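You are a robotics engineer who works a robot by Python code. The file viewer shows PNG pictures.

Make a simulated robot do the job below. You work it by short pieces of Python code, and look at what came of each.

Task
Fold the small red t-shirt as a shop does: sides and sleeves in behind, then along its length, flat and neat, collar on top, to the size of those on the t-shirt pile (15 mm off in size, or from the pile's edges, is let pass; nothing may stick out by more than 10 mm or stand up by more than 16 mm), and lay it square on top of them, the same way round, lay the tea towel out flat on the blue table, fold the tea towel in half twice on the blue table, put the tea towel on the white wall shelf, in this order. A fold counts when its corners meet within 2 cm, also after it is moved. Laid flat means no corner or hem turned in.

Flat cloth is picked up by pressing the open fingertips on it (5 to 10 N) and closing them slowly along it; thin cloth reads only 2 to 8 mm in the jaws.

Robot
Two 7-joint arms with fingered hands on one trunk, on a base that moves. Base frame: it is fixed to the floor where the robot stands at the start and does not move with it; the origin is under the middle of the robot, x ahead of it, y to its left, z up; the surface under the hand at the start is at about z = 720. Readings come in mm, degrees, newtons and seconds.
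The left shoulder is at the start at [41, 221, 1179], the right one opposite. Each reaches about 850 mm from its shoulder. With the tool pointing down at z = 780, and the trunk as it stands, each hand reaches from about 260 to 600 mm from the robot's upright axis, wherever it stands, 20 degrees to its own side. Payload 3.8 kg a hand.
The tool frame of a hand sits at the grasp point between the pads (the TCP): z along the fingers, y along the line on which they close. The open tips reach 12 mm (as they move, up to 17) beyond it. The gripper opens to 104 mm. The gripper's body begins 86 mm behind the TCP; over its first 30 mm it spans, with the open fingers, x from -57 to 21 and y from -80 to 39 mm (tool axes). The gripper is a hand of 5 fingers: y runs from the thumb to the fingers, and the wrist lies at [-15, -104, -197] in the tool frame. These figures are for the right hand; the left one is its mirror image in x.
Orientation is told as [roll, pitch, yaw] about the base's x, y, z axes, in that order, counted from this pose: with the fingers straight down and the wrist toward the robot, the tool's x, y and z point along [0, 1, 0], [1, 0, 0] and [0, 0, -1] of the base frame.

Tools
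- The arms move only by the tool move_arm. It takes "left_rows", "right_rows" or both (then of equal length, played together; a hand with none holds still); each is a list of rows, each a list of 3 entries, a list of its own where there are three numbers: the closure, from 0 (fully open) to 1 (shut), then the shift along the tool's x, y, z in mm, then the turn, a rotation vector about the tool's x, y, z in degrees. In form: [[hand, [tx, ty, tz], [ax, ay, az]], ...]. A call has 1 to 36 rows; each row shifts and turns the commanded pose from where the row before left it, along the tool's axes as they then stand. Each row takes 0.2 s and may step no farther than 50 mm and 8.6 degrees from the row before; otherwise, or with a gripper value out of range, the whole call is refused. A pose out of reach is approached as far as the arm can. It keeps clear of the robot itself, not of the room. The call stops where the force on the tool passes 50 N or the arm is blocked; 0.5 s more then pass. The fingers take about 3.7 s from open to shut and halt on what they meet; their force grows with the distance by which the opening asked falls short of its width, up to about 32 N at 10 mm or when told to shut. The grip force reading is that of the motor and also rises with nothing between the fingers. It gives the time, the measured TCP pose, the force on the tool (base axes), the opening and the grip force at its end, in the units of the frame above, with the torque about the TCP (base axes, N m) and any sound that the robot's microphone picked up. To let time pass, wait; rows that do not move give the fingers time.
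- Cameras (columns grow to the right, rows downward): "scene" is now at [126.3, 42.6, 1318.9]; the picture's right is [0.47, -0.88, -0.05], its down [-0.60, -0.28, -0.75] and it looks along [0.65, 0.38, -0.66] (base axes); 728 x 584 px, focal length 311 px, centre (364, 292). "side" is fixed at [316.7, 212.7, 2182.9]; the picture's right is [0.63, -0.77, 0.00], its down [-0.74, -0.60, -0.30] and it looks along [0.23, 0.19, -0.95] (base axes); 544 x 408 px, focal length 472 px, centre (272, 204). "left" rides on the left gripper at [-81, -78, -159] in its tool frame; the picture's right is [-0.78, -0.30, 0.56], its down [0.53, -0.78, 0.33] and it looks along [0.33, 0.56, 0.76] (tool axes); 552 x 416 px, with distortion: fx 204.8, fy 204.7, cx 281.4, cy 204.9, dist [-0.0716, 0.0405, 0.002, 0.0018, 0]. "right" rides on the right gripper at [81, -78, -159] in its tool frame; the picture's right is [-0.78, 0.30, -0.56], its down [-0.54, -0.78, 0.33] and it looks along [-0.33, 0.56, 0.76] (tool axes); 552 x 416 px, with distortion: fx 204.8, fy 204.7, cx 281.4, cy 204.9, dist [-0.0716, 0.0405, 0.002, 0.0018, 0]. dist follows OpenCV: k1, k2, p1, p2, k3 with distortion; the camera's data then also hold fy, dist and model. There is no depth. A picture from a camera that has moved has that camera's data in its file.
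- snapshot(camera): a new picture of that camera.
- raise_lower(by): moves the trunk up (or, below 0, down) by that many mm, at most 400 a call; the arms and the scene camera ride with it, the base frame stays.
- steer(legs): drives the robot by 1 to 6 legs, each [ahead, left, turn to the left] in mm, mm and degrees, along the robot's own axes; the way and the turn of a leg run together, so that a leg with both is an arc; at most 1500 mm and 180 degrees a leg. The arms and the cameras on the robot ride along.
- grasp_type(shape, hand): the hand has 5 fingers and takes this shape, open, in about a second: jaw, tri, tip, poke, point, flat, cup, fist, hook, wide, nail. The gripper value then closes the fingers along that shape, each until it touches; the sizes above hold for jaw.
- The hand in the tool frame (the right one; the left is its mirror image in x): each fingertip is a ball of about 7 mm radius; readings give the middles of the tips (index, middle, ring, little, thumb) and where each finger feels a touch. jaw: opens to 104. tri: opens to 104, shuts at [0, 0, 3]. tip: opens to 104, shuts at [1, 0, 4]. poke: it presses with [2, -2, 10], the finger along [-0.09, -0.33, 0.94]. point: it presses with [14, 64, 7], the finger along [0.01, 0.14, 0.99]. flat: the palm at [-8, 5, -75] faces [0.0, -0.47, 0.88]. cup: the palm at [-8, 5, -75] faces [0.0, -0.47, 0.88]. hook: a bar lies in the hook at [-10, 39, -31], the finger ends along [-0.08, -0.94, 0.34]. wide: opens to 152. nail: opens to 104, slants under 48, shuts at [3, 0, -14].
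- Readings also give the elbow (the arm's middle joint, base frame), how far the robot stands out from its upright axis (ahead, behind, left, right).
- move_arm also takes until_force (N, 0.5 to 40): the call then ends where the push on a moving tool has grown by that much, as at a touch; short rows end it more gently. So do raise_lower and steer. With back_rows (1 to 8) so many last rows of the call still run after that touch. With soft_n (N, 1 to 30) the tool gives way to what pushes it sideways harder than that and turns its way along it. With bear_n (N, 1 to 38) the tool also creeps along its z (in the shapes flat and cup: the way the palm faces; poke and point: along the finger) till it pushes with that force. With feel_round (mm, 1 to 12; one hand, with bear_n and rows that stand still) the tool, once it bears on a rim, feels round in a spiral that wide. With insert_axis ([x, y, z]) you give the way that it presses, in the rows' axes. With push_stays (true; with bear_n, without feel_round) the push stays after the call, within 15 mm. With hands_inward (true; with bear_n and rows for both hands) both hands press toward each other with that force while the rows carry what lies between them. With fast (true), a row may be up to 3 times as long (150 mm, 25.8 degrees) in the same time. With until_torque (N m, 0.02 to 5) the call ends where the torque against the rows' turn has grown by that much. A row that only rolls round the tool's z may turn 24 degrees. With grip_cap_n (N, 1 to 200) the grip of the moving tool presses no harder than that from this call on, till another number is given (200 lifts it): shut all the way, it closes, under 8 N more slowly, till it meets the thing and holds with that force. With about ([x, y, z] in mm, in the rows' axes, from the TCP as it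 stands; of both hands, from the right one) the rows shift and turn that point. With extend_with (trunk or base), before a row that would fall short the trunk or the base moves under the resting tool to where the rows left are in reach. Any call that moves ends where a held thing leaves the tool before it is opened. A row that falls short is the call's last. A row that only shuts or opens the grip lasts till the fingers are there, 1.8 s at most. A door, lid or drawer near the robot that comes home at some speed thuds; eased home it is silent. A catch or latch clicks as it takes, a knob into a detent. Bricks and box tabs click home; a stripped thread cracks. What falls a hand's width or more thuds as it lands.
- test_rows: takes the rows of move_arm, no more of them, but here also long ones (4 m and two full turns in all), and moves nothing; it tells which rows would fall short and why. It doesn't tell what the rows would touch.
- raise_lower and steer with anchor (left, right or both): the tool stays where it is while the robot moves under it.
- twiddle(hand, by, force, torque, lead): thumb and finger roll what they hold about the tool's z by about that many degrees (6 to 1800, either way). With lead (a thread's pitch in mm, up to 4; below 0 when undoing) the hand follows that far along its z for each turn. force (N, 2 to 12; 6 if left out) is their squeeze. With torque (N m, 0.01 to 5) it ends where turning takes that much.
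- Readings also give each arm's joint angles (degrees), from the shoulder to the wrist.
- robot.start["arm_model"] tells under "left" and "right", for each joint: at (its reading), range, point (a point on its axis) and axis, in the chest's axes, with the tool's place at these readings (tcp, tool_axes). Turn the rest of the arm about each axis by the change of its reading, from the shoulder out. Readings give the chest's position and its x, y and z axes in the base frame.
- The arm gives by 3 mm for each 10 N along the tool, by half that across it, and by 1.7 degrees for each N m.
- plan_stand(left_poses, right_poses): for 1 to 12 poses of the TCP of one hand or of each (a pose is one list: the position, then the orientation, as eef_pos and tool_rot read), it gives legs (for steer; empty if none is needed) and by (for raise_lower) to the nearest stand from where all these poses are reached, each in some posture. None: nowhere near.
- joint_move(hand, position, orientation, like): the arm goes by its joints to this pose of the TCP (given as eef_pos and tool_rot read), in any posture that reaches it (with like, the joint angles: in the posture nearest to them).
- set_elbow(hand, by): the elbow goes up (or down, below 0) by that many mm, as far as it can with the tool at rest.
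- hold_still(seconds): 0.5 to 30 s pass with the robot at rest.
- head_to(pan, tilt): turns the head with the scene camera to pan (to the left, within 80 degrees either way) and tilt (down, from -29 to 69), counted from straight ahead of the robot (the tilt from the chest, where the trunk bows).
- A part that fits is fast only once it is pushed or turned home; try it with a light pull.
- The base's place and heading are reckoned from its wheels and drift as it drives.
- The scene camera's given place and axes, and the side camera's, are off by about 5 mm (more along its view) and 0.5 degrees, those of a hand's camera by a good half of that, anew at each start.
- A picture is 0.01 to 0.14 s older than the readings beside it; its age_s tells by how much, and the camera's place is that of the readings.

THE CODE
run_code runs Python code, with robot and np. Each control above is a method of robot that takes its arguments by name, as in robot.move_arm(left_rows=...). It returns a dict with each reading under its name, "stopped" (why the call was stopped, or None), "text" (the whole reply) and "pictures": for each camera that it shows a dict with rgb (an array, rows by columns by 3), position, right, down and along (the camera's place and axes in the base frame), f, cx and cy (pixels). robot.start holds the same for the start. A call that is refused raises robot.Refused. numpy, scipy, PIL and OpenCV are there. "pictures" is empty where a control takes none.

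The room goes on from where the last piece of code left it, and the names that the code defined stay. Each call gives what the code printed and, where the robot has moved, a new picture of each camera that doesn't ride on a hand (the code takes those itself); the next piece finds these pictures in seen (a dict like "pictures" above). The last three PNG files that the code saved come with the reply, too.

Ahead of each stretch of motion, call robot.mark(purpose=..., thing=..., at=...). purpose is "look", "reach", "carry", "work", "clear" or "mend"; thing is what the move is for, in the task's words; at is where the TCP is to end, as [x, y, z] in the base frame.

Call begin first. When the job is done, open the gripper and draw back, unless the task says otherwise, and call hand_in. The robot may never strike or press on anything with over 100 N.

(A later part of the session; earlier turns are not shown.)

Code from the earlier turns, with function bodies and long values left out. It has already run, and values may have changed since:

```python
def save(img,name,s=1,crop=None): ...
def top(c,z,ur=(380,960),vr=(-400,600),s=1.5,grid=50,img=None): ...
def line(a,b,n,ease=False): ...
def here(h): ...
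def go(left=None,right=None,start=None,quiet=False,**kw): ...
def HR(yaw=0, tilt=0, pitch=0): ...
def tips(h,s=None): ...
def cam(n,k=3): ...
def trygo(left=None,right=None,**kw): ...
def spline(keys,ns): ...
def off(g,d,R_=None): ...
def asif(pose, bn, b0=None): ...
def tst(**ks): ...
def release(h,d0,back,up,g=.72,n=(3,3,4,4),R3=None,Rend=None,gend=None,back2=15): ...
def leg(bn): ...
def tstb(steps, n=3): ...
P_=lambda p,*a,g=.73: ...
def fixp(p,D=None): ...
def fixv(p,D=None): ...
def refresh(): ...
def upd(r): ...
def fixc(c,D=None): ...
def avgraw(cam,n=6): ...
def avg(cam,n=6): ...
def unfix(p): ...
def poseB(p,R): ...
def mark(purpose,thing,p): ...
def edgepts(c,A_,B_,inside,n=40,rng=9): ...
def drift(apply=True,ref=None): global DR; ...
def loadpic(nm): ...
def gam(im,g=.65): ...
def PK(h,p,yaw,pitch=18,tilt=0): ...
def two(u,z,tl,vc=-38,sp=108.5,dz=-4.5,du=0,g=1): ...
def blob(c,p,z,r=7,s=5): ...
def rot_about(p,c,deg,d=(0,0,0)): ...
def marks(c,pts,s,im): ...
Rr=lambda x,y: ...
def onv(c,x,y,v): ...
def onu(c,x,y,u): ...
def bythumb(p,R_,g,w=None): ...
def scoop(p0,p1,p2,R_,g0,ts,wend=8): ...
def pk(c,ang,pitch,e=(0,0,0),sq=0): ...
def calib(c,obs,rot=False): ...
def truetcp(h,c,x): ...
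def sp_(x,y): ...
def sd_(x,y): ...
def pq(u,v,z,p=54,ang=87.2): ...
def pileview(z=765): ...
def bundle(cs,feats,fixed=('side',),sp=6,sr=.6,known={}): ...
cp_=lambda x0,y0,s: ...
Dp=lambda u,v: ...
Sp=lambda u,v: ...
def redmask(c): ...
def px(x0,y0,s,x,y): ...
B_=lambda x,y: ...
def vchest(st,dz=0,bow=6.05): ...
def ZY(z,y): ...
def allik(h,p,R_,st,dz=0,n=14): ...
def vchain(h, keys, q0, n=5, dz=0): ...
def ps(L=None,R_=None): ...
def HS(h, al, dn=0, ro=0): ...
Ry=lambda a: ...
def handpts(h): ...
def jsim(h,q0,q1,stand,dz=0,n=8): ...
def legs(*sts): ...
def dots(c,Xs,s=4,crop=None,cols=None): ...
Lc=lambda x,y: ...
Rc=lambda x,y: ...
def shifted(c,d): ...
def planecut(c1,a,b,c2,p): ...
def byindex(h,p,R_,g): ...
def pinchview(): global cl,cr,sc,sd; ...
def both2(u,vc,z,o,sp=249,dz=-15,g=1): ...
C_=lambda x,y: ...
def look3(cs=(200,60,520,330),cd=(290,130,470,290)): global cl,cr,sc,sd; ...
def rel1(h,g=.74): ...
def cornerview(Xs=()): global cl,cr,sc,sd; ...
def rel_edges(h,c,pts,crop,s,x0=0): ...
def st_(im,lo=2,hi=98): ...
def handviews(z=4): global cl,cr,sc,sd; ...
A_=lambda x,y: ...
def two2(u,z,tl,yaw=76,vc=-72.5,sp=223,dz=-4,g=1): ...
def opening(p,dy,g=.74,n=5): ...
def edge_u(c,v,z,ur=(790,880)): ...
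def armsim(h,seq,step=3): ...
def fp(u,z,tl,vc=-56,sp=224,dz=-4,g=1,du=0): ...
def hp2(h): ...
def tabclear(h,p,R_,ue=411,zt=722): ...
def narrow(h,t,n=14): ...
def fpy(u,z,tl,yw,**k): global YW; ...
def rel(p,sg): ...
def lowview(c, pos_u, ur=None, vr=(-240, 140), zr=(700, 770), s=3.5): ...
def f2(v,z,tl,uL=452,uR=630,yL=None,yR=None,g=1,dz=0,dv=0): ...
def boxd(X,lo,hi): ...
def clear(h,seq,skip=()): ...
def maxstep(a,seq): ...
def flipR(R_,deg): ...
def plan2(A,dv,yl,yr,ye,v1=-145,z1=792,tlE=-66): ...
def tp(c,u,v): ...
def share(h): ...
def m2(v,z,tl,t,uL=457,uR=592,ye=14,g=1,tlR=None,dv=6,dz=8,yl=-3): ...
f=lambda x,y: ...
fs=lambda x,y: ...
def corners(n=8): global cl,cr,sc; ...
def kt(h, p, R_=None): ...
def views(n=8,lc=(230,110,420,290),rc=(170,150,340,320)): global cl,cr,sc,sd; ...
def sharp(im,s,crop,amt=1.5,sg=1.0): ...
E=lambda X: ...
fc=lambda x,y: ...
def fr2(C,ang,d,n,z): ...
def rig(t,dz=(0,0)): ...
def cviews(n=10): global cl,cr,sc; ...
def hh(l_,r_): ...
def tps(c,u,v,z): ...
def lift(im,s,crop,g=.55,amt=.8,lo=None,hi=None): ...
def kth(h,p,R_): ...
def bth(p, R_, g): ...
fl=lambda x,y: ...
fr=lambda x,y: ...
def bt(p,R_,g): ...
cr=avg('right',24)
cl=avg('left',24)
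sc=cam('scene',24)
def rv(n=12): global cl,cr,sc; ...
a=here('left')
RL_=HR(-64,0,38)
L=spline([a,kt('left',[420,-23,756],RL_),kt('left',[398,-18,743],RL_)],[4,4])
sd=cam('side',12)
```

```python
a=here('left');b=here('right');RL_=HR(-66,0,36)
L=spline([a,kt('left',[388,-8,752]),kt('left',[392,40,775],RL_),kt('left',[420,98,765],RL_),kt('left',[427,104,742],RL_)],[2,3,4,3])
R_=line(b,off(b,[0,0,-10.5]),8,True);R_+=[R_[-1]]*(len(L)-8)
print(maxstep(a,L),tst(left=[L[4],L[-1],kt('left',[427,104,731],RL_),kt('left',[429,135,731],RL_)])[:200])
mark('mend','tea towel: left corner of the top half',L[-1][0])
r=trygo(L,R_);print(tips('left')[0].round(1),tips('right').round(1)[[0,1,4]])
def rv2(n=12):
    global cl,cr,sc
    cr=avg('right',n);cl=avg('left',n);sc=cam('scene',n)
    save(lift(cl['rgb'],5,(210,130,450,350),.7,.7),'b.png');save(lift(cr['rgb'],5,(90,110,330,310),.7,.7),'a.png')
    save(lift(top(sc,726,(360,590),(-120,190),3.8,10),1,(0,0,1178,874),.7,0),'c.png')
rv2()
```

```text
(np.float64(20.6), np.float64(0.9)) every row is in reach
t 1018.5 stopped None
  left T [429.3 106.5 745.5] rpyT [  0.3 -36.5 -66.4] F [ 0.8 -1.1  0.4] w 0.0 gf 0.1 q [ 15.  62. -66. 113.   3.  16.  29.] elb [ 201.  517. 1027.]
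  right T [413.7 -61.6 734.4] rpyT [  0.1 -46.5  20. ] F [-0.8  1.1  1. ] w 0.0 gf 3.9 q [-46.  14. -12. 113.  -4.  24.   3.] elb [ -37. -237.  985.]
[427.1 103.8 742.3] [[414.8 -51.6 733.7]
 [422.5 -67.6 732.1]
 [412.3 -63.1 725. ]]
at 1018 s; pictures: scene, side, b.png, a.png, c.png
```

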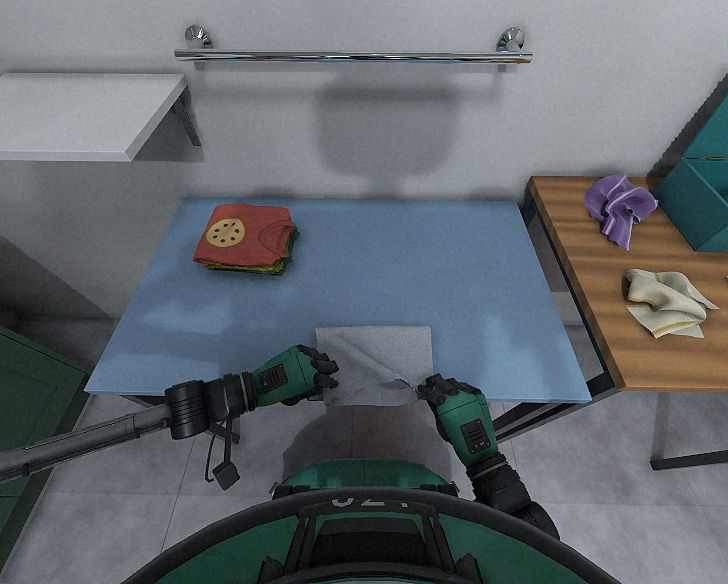

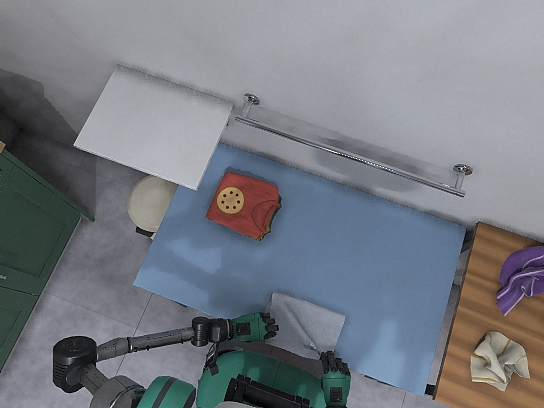

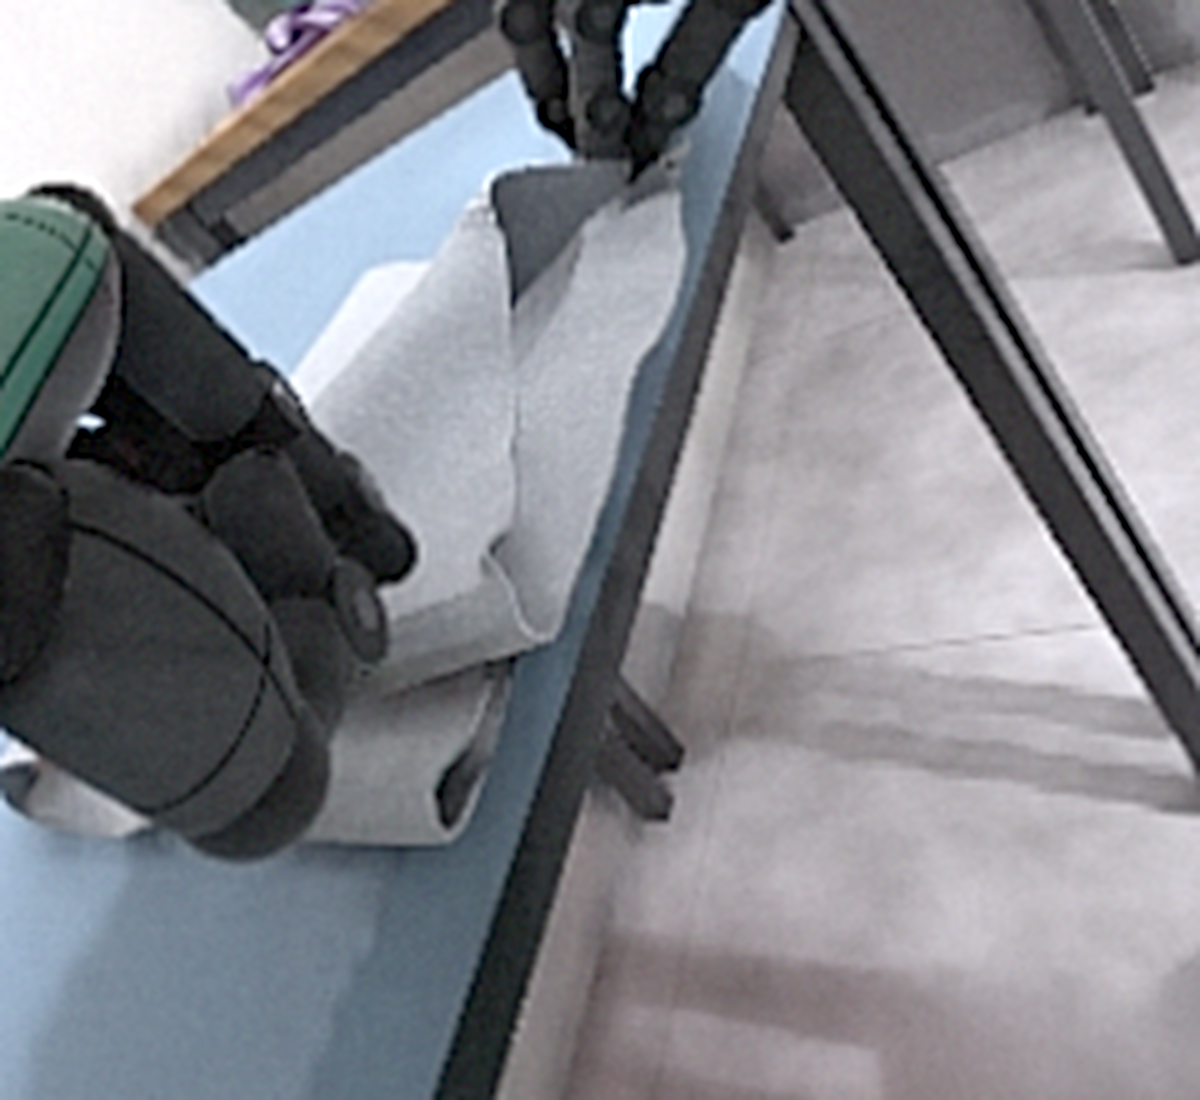

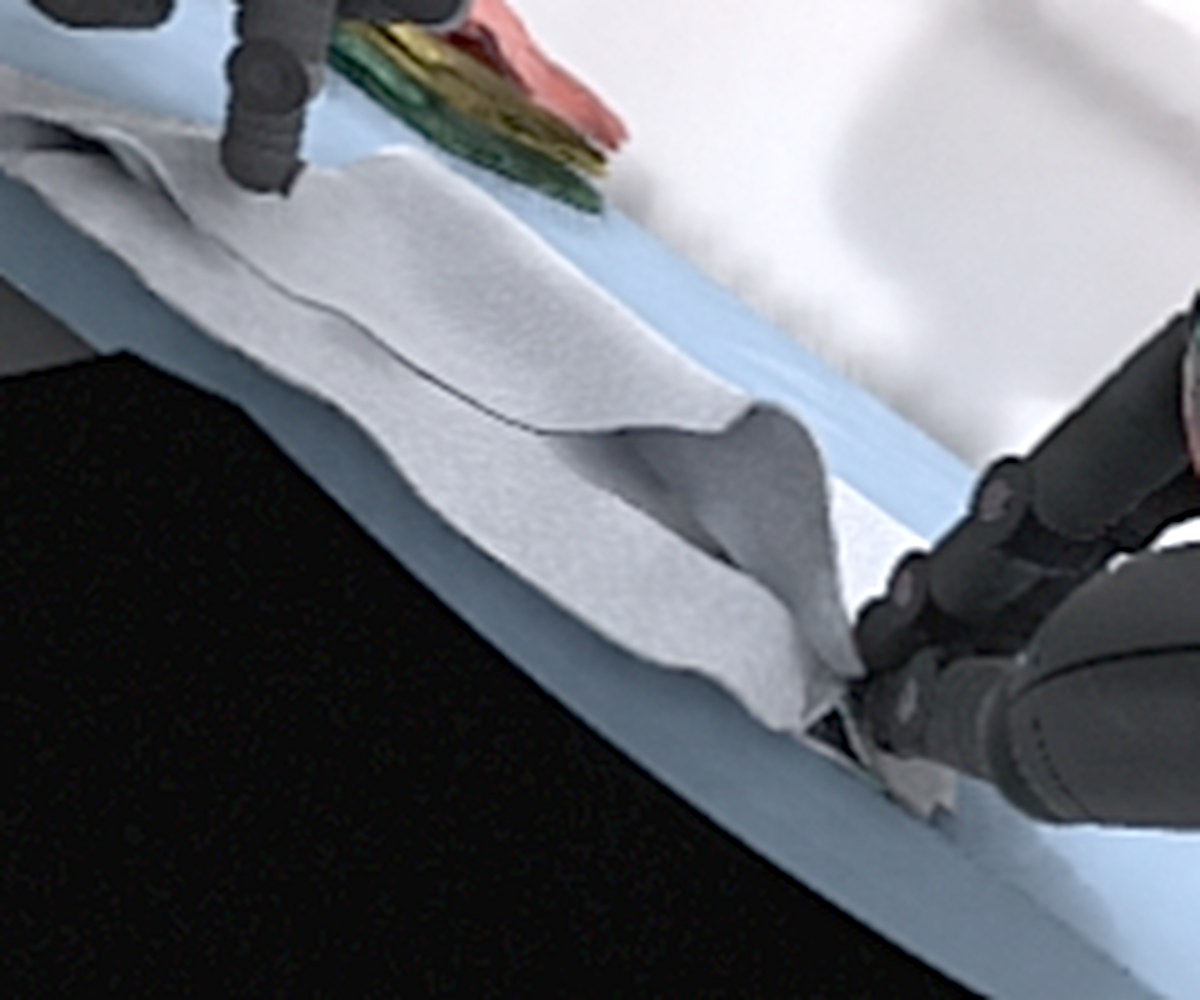

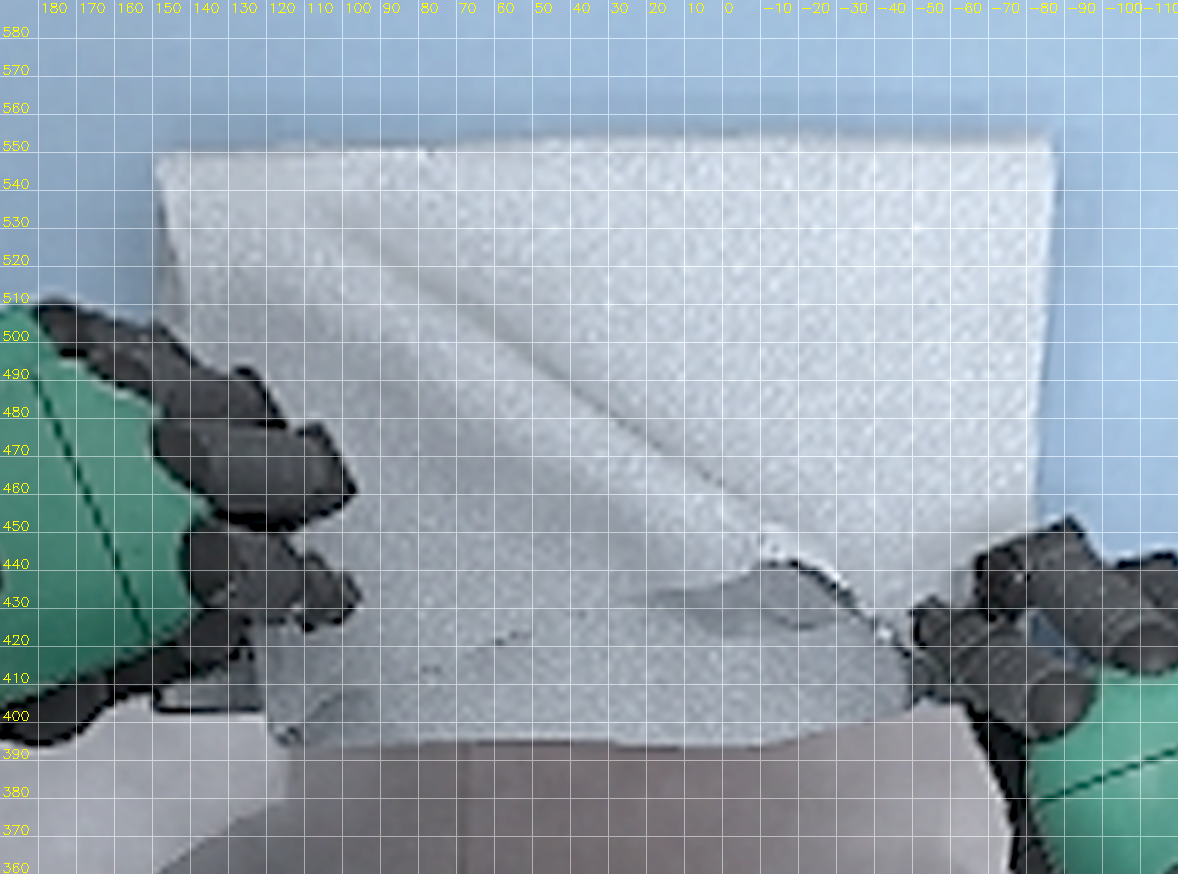

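```python
a=here('left');b=here('right')
L=line(a,kt('left',[425,105,732]),3);R_=line(b,off(b,[0,0,-3]),3)
go(L+[L[-1]],R_+[R_[-1]])
a=here('left')
L=line(a,off(a,[-1,16,0]),6)
go(L,bear_n=2.5);print(tips('left')[0].round(1),tips('right').round(1)[[0,1,4]])
rv2(8)
```

```text
t 1019.7 stopped None
  left T [426.9 107.8 734.5] rpyT [  0.4 -36.4 -66.3] F [ 0.6 -1.   1.2] w 0.0 gf 0.0 q [ 14.  61. -66. 111.   3.  17.  28.] elb [ 198.  513. 1022.]
  right T [413.7 -61.7 732.5] rpyT [  0.  -46.8  20. ] F [-1.   0.2  3.3] w 0.0 gf 3.9 q [-46.  14. -12. 112.  -4.  24.   3.] elb [ -37. -236.  984.]
t 1021.4 stopped None
  left T [426.7 122.3 733.1] rpyT [  0.4 -36.6 -66.4] F [ 1.3 -3.1  3.7] w 0.0 gf 0.1 q [ 14.  63. -65. 110.   3.  19.  28.] elb [ 196.  518. 1029.]
  right T [413.6 -61.5 732.5] rpyT [  0.1 -46.8  20. ] F [-0.8  1.1  3. ] w 0.0 gf 4.1 q [-46.  14. -12. 112.  -4.  24.   3.] elb [ -37. -236.  984.]
[425.5 118.5 731.9] [[414.7 -51.6 731.8]
 [422.2 -67.9 731.7]
 [412.6 -63.6 724.8]]
at 1022 s; pictures: scene, side, b.png, a.png, c.png
```

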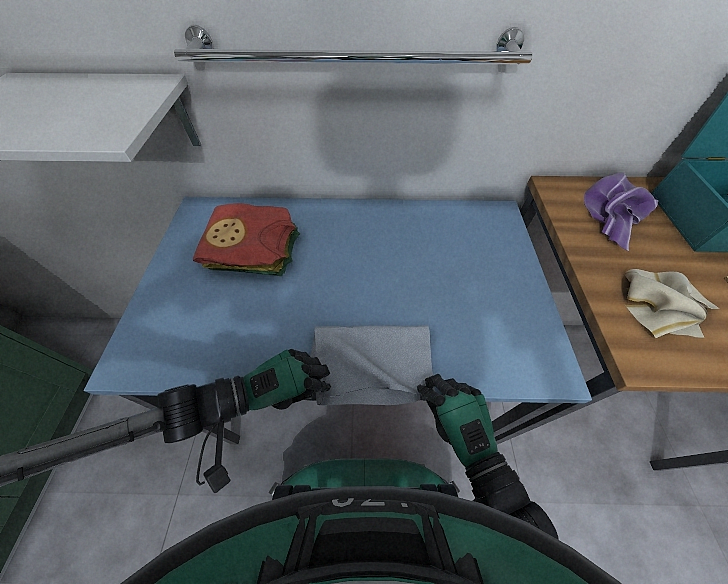

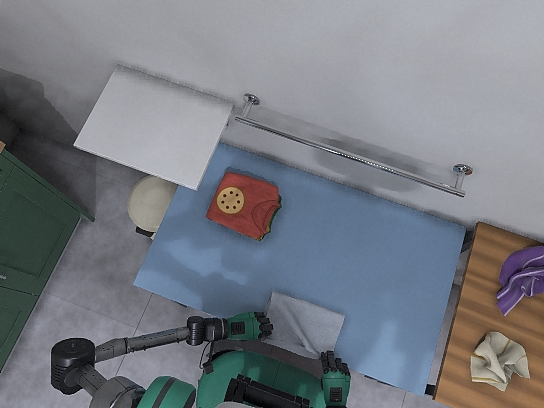

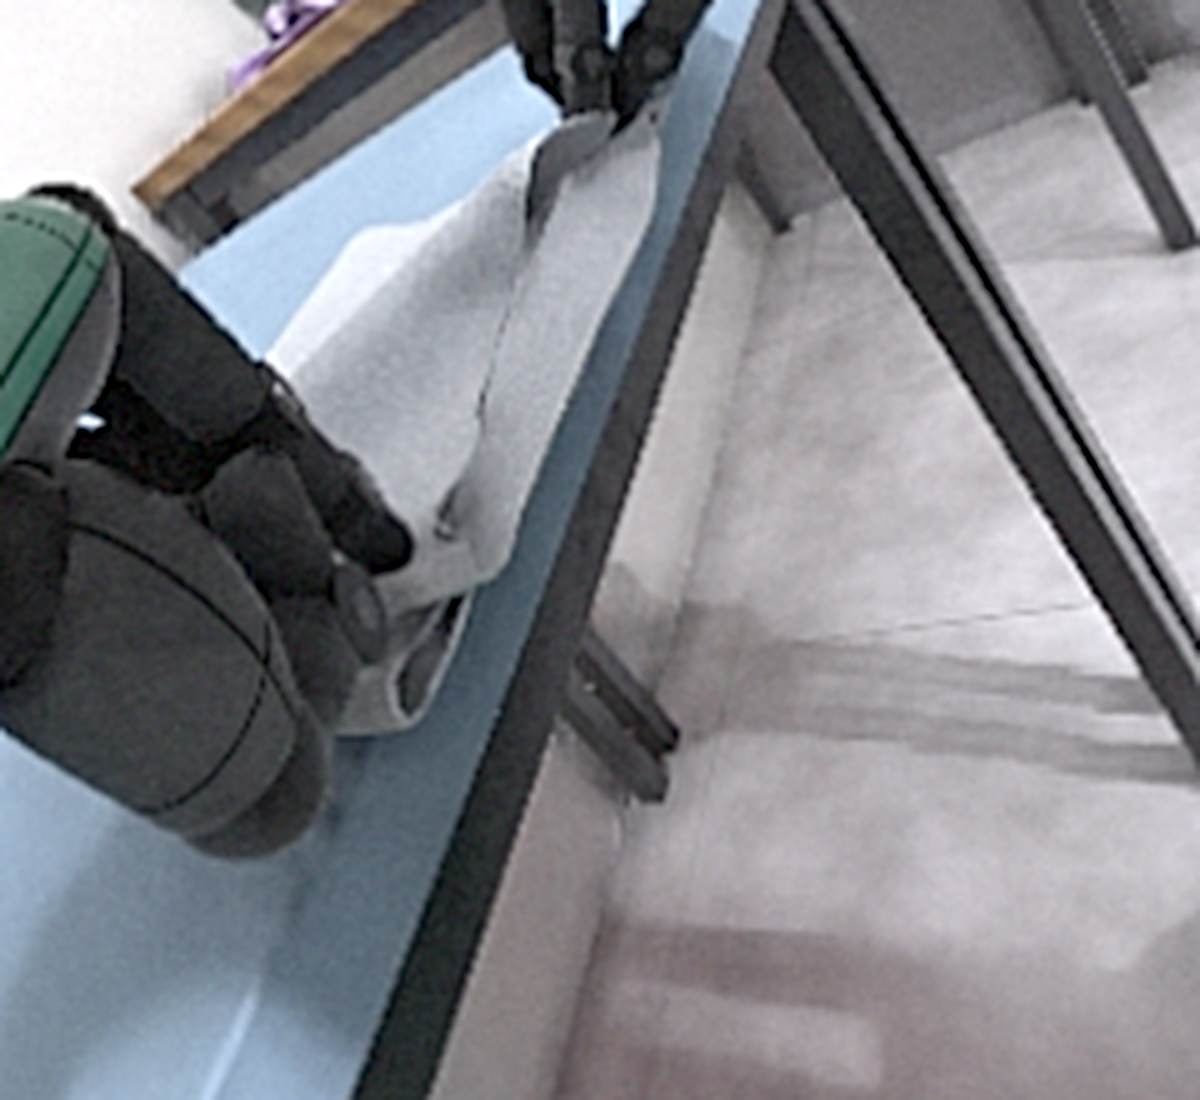

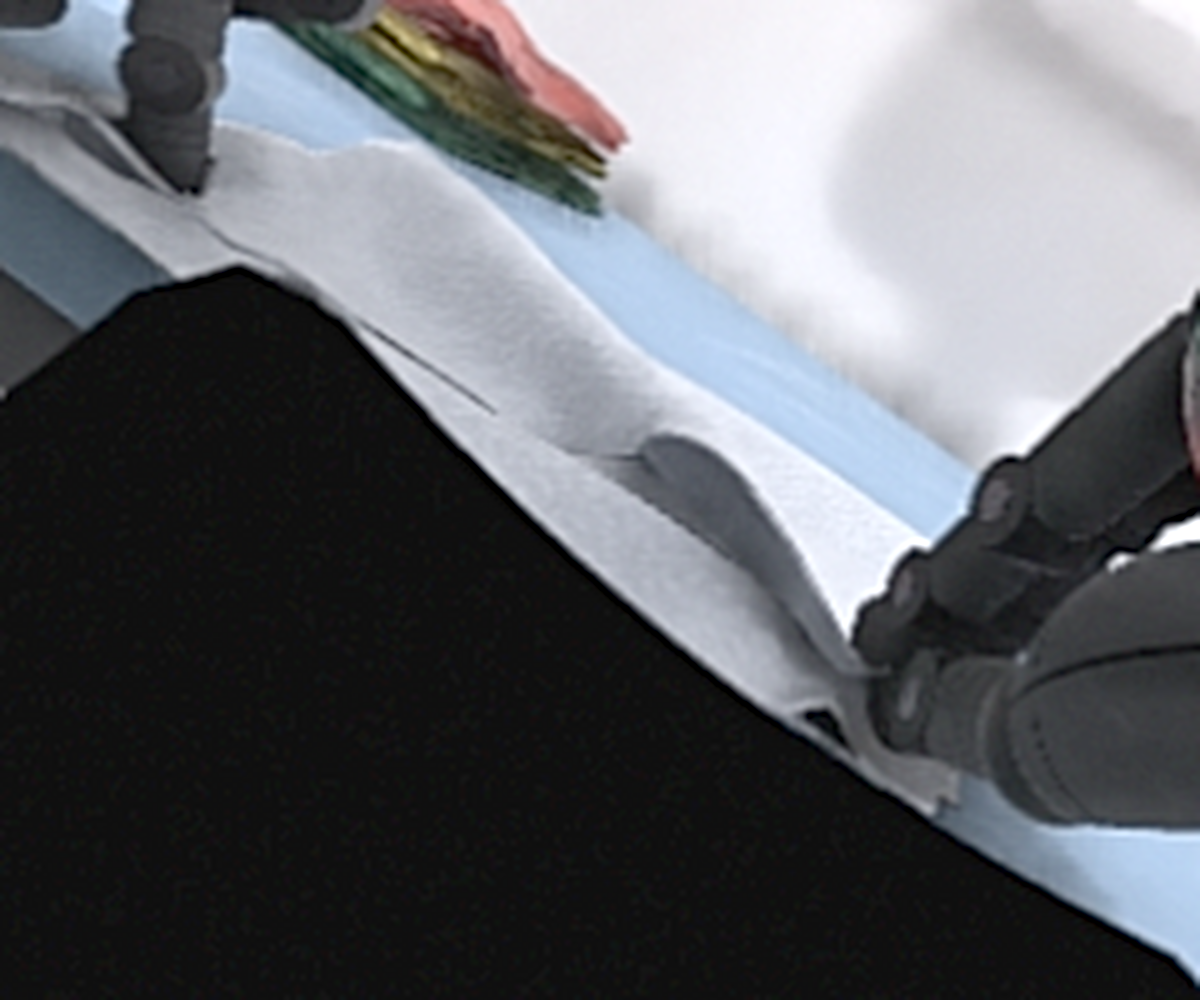

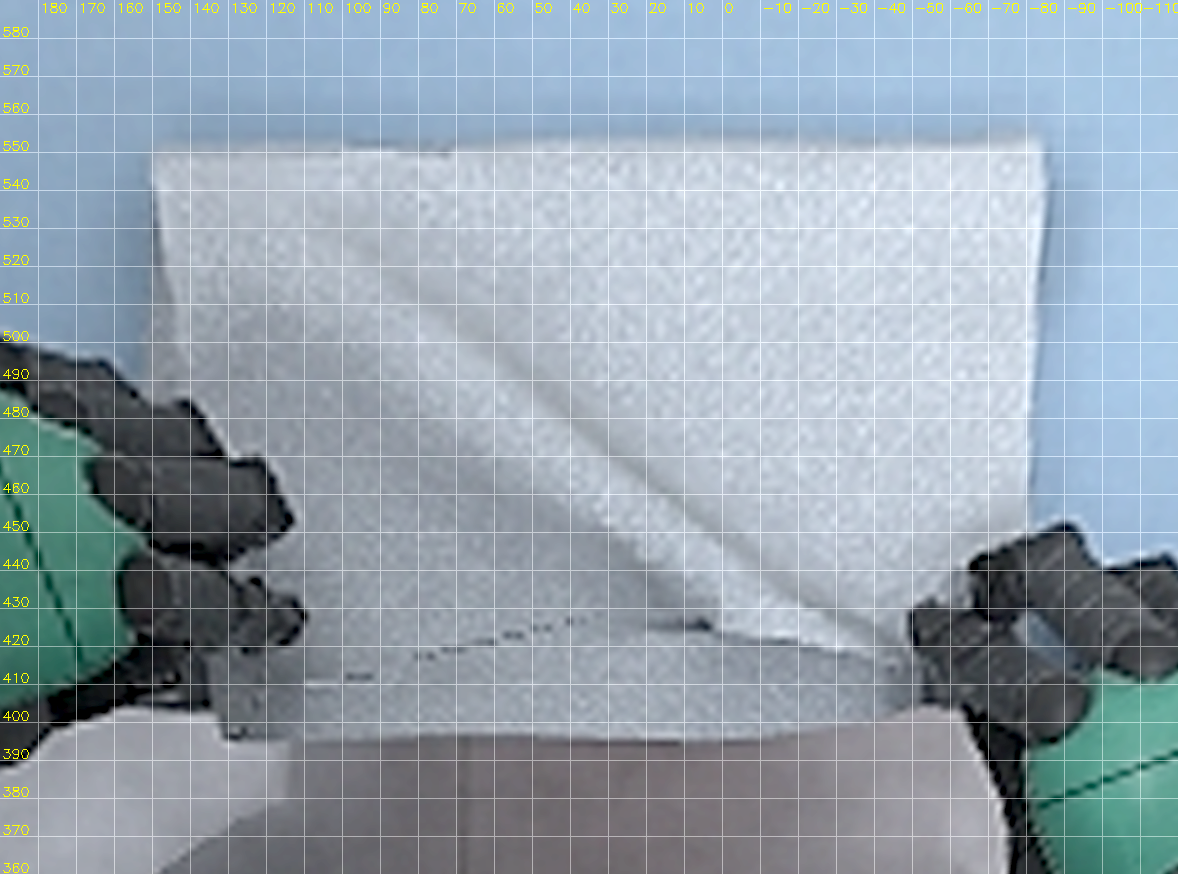

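```python
b=here('right');go(right=[off(b,[0,0,-2.2])]*2,quiet=True)
a=here('left')
L=line(a,off(a,[0,16,0]),6)
go(L,bear_n=2);print(tips('left')[0].round(1),tips('right').round(1)[[0,1,4]])
rv2(8)
```

```text
t 1023.9 stopped None
  left T [426.7 138.6 733.1] rpyT [  0.5 -36.6 -66.5] F [ 0.7 -3.4  4.5] w 0.0 gf 0.0 q [ 13.  65. -65. 109.   4.  22.  28.] elb [ 194.  524. 1037.]
  right T [413.6 -61.2 732.1] rpyT [  0.1 -46.9  20. ] F [-1.1  1.   5.3] w 0.0 gf 3.9 q [-46.  14. -12. 112.  -4.  25.   3.] elb [ -35. -236.  983.]
[426.  135.3 730.8] [[414.6 -51.2 731.4]
 [422.1 -67.5 731.3]
 [412.5 -63.3 724.4]]
at 1024 s; pictures: scene, side, b.png, a.png, c.png
```

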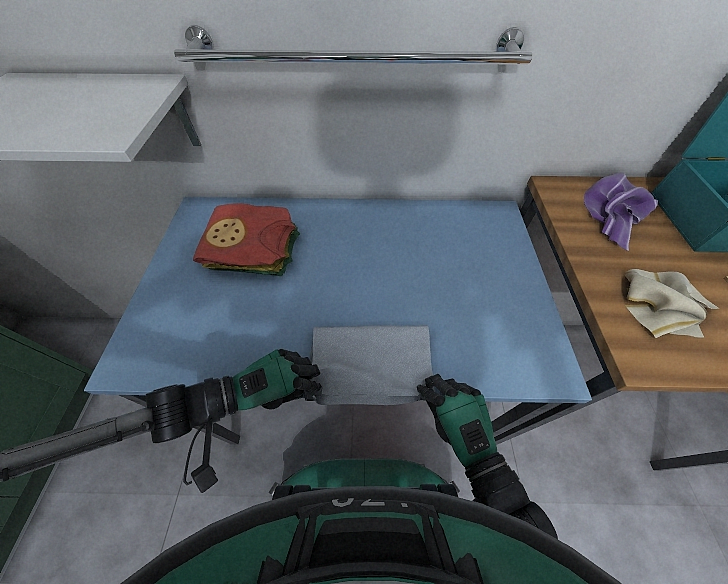

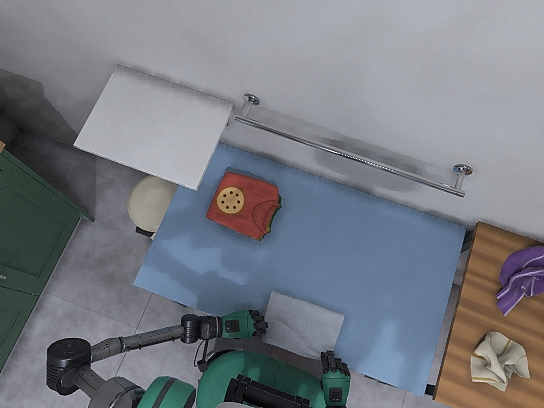

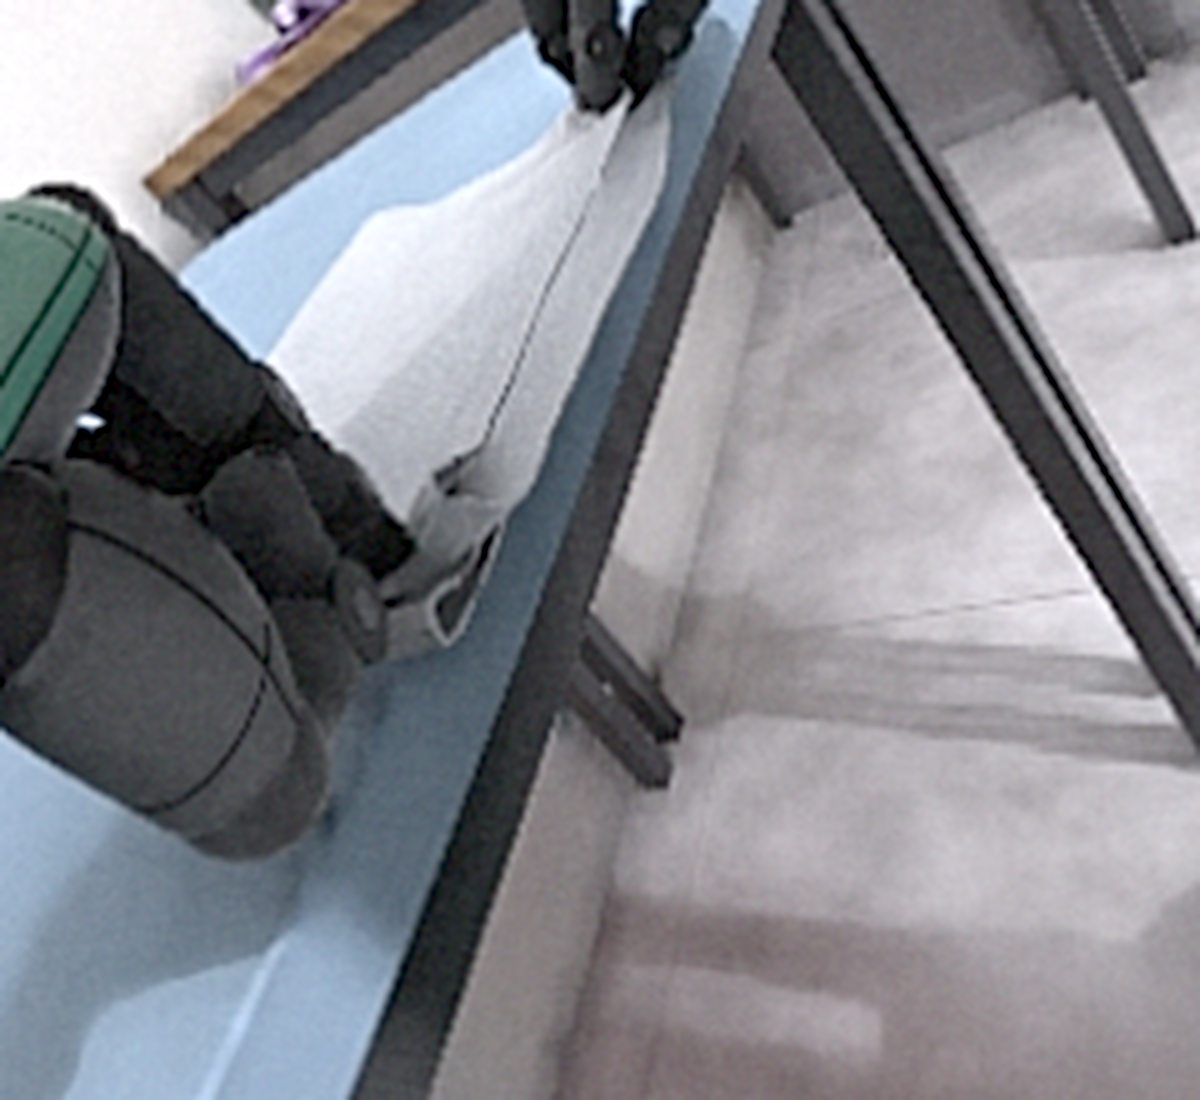

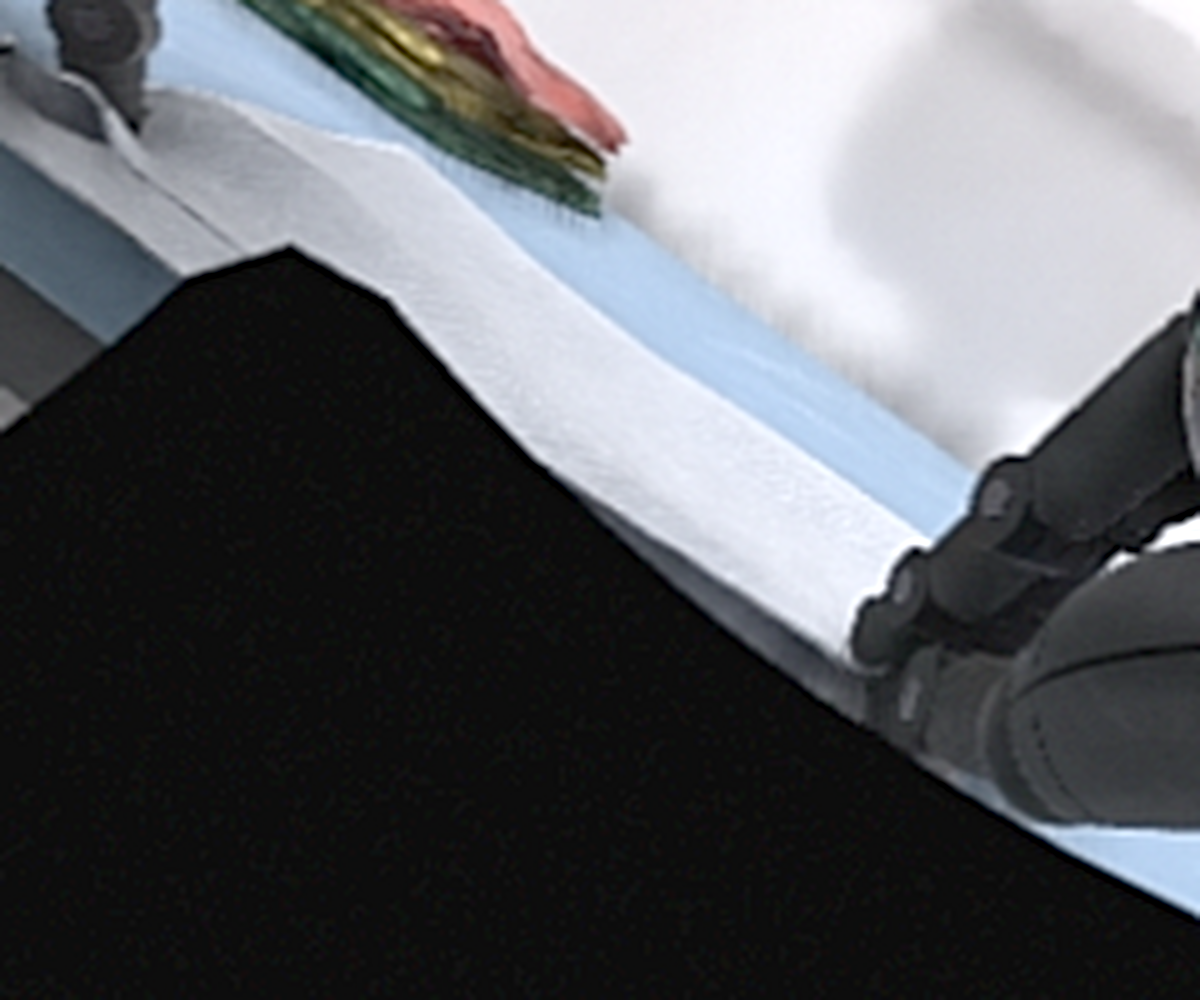

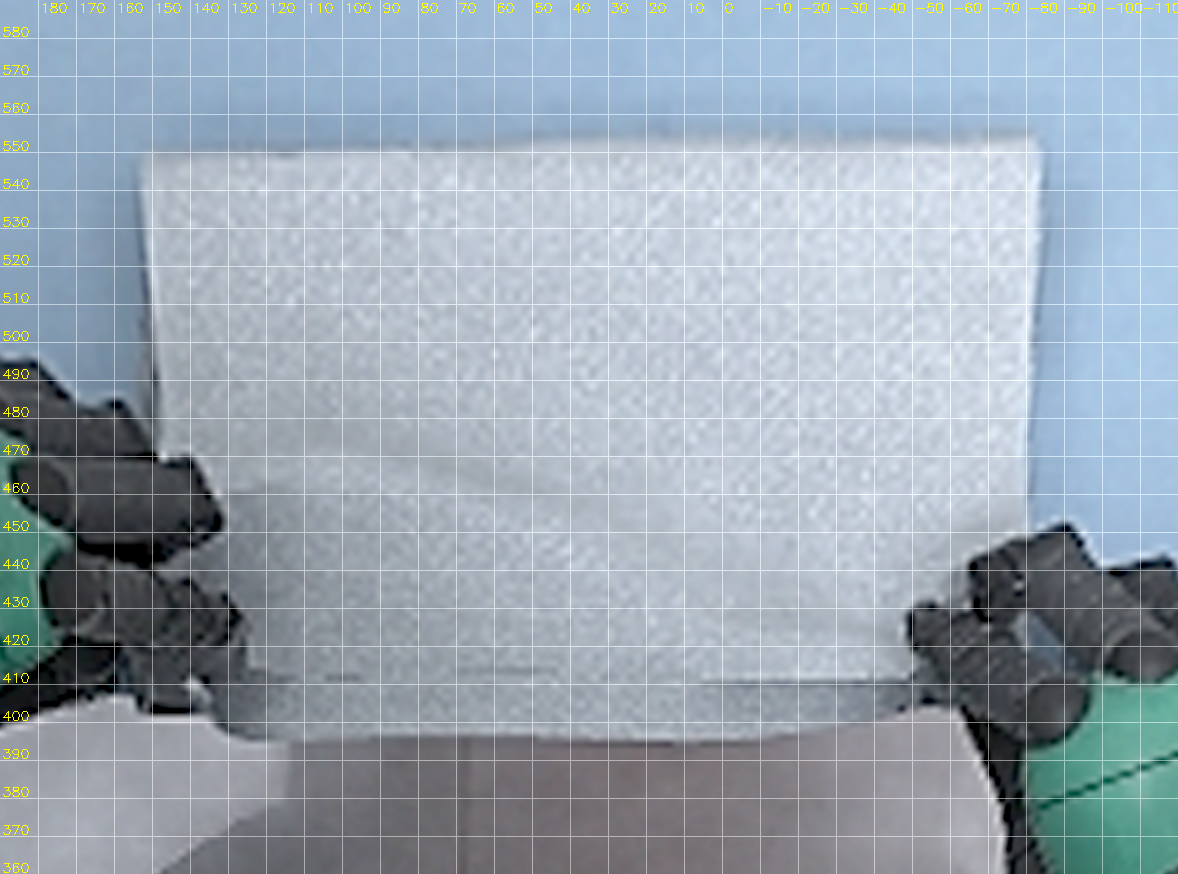

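```python
cl=avg('left',30);sc=cam('scene',24);cr=avg('right',16)
save(lift(cl['rgb'],20,(272,210,328,270),.7,.8),'b.png')
save(lift(top(sc,726,(385,470),(80,180),11,10),1,(0,0,1100,935),.7,0),'c.png')
save(lift(cr['rgb'],14,(60,95,140,160),.7,.8),'a.png')
```

```text
at 1024 s; pictures: b.png, c.png, a.png
```

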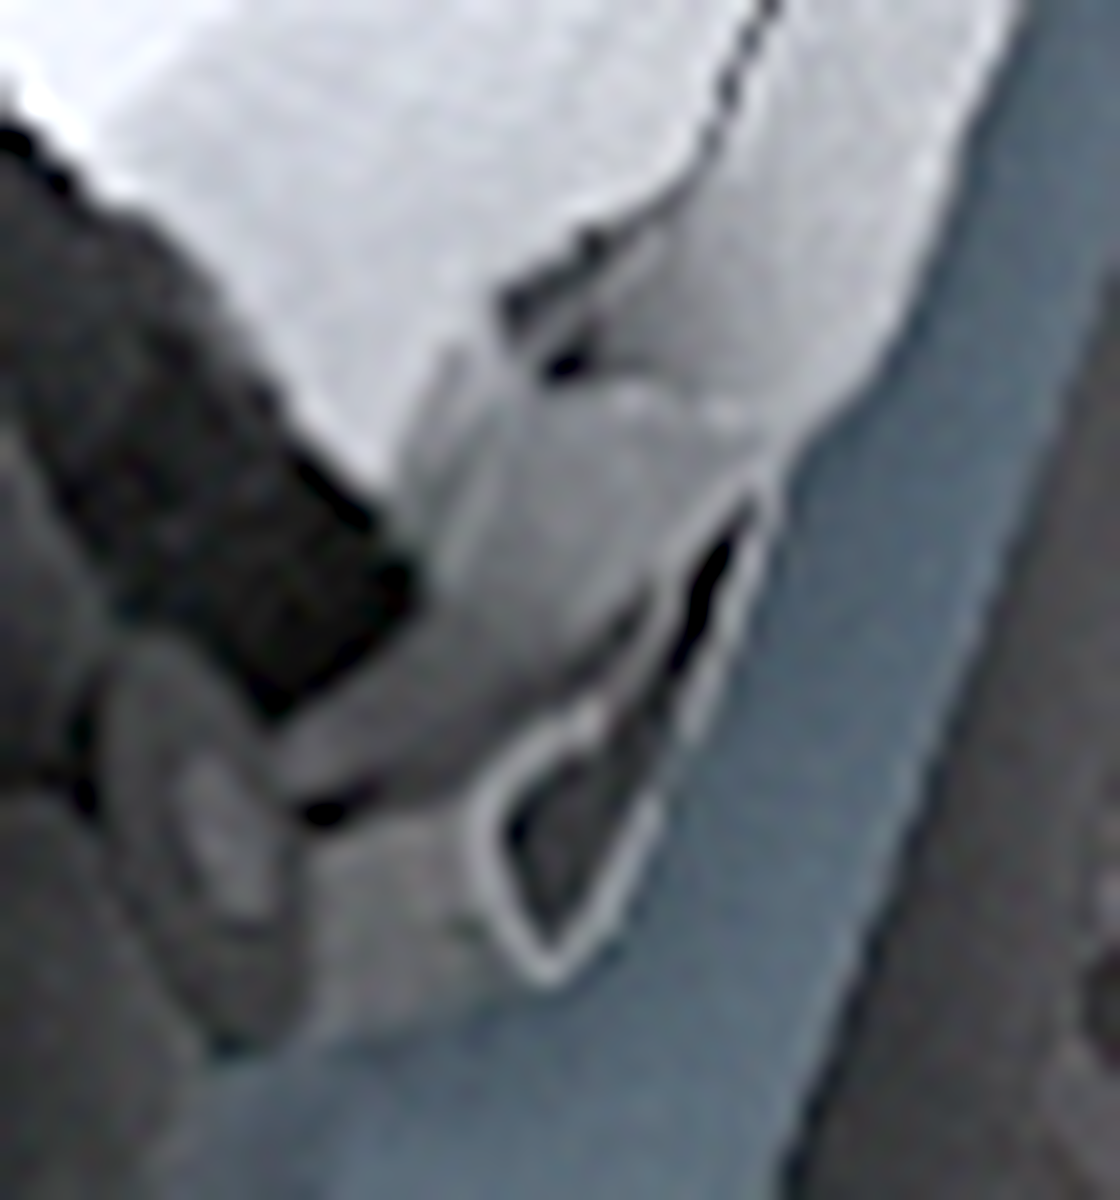

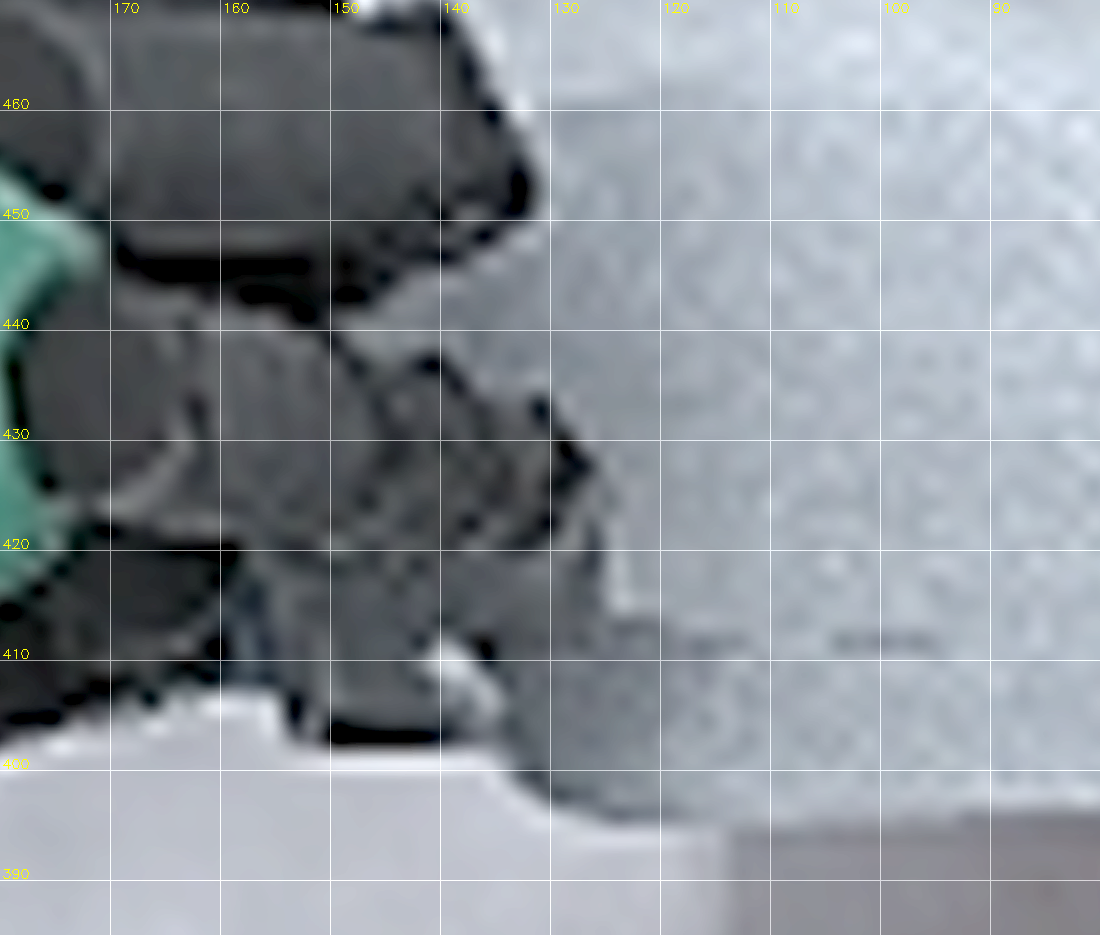

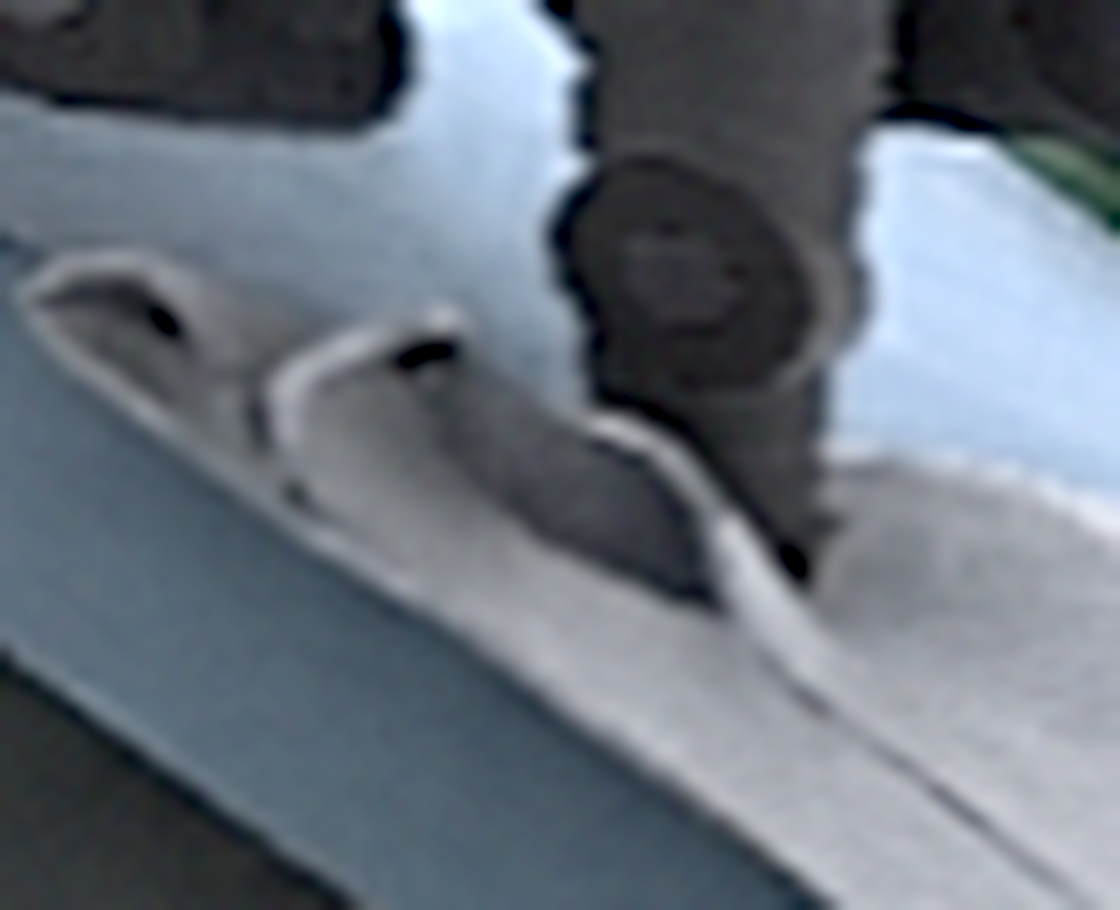

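```python
a=here('left');b=here('right')
L=line(off(a,[0,0,-1.5]),off(a,[18,-1,-1.5]),7,True);R_=line(off(b,[0,0,-2]),off(b,[18,0,-2]),7,True)
mark('work','tea towel: slide it fully onto the table',R_[-1][0])
r=trygo(L,R_);print(tips('left')[0].round(1),tips('right').round(1)[[0,1,4]])
rv2(8)
```

```text
t 1025.6 stopped None
  left T [443.7 137.9 733.1] rpyT [  0.4 -36.7 -66.5] F [-1.  -2.4  8.2] w 0.0 gf 0.1 q [ 17.  63. -67. 107.   2.  22.  32.] elb [ 205.  520. 1034.]
  right T [431.6 -61.4 730.7] rpyT [  0.2 -47.1  19.9] F [-2.6  1.6  9.1] w 0.0 gf 3.7 q [-42.  14. -12. 111.  -4.  23.   4.] elb [ -24. -237.  972.]
[443.3 136.1 730.9] [[432.6 -51.4 730. ]
 [440.1 -67.7 729.9]
 [430.3 -61.7 724. ]]
at 1026 s; pictures: scene, side, b.png, a.png, c.png
```

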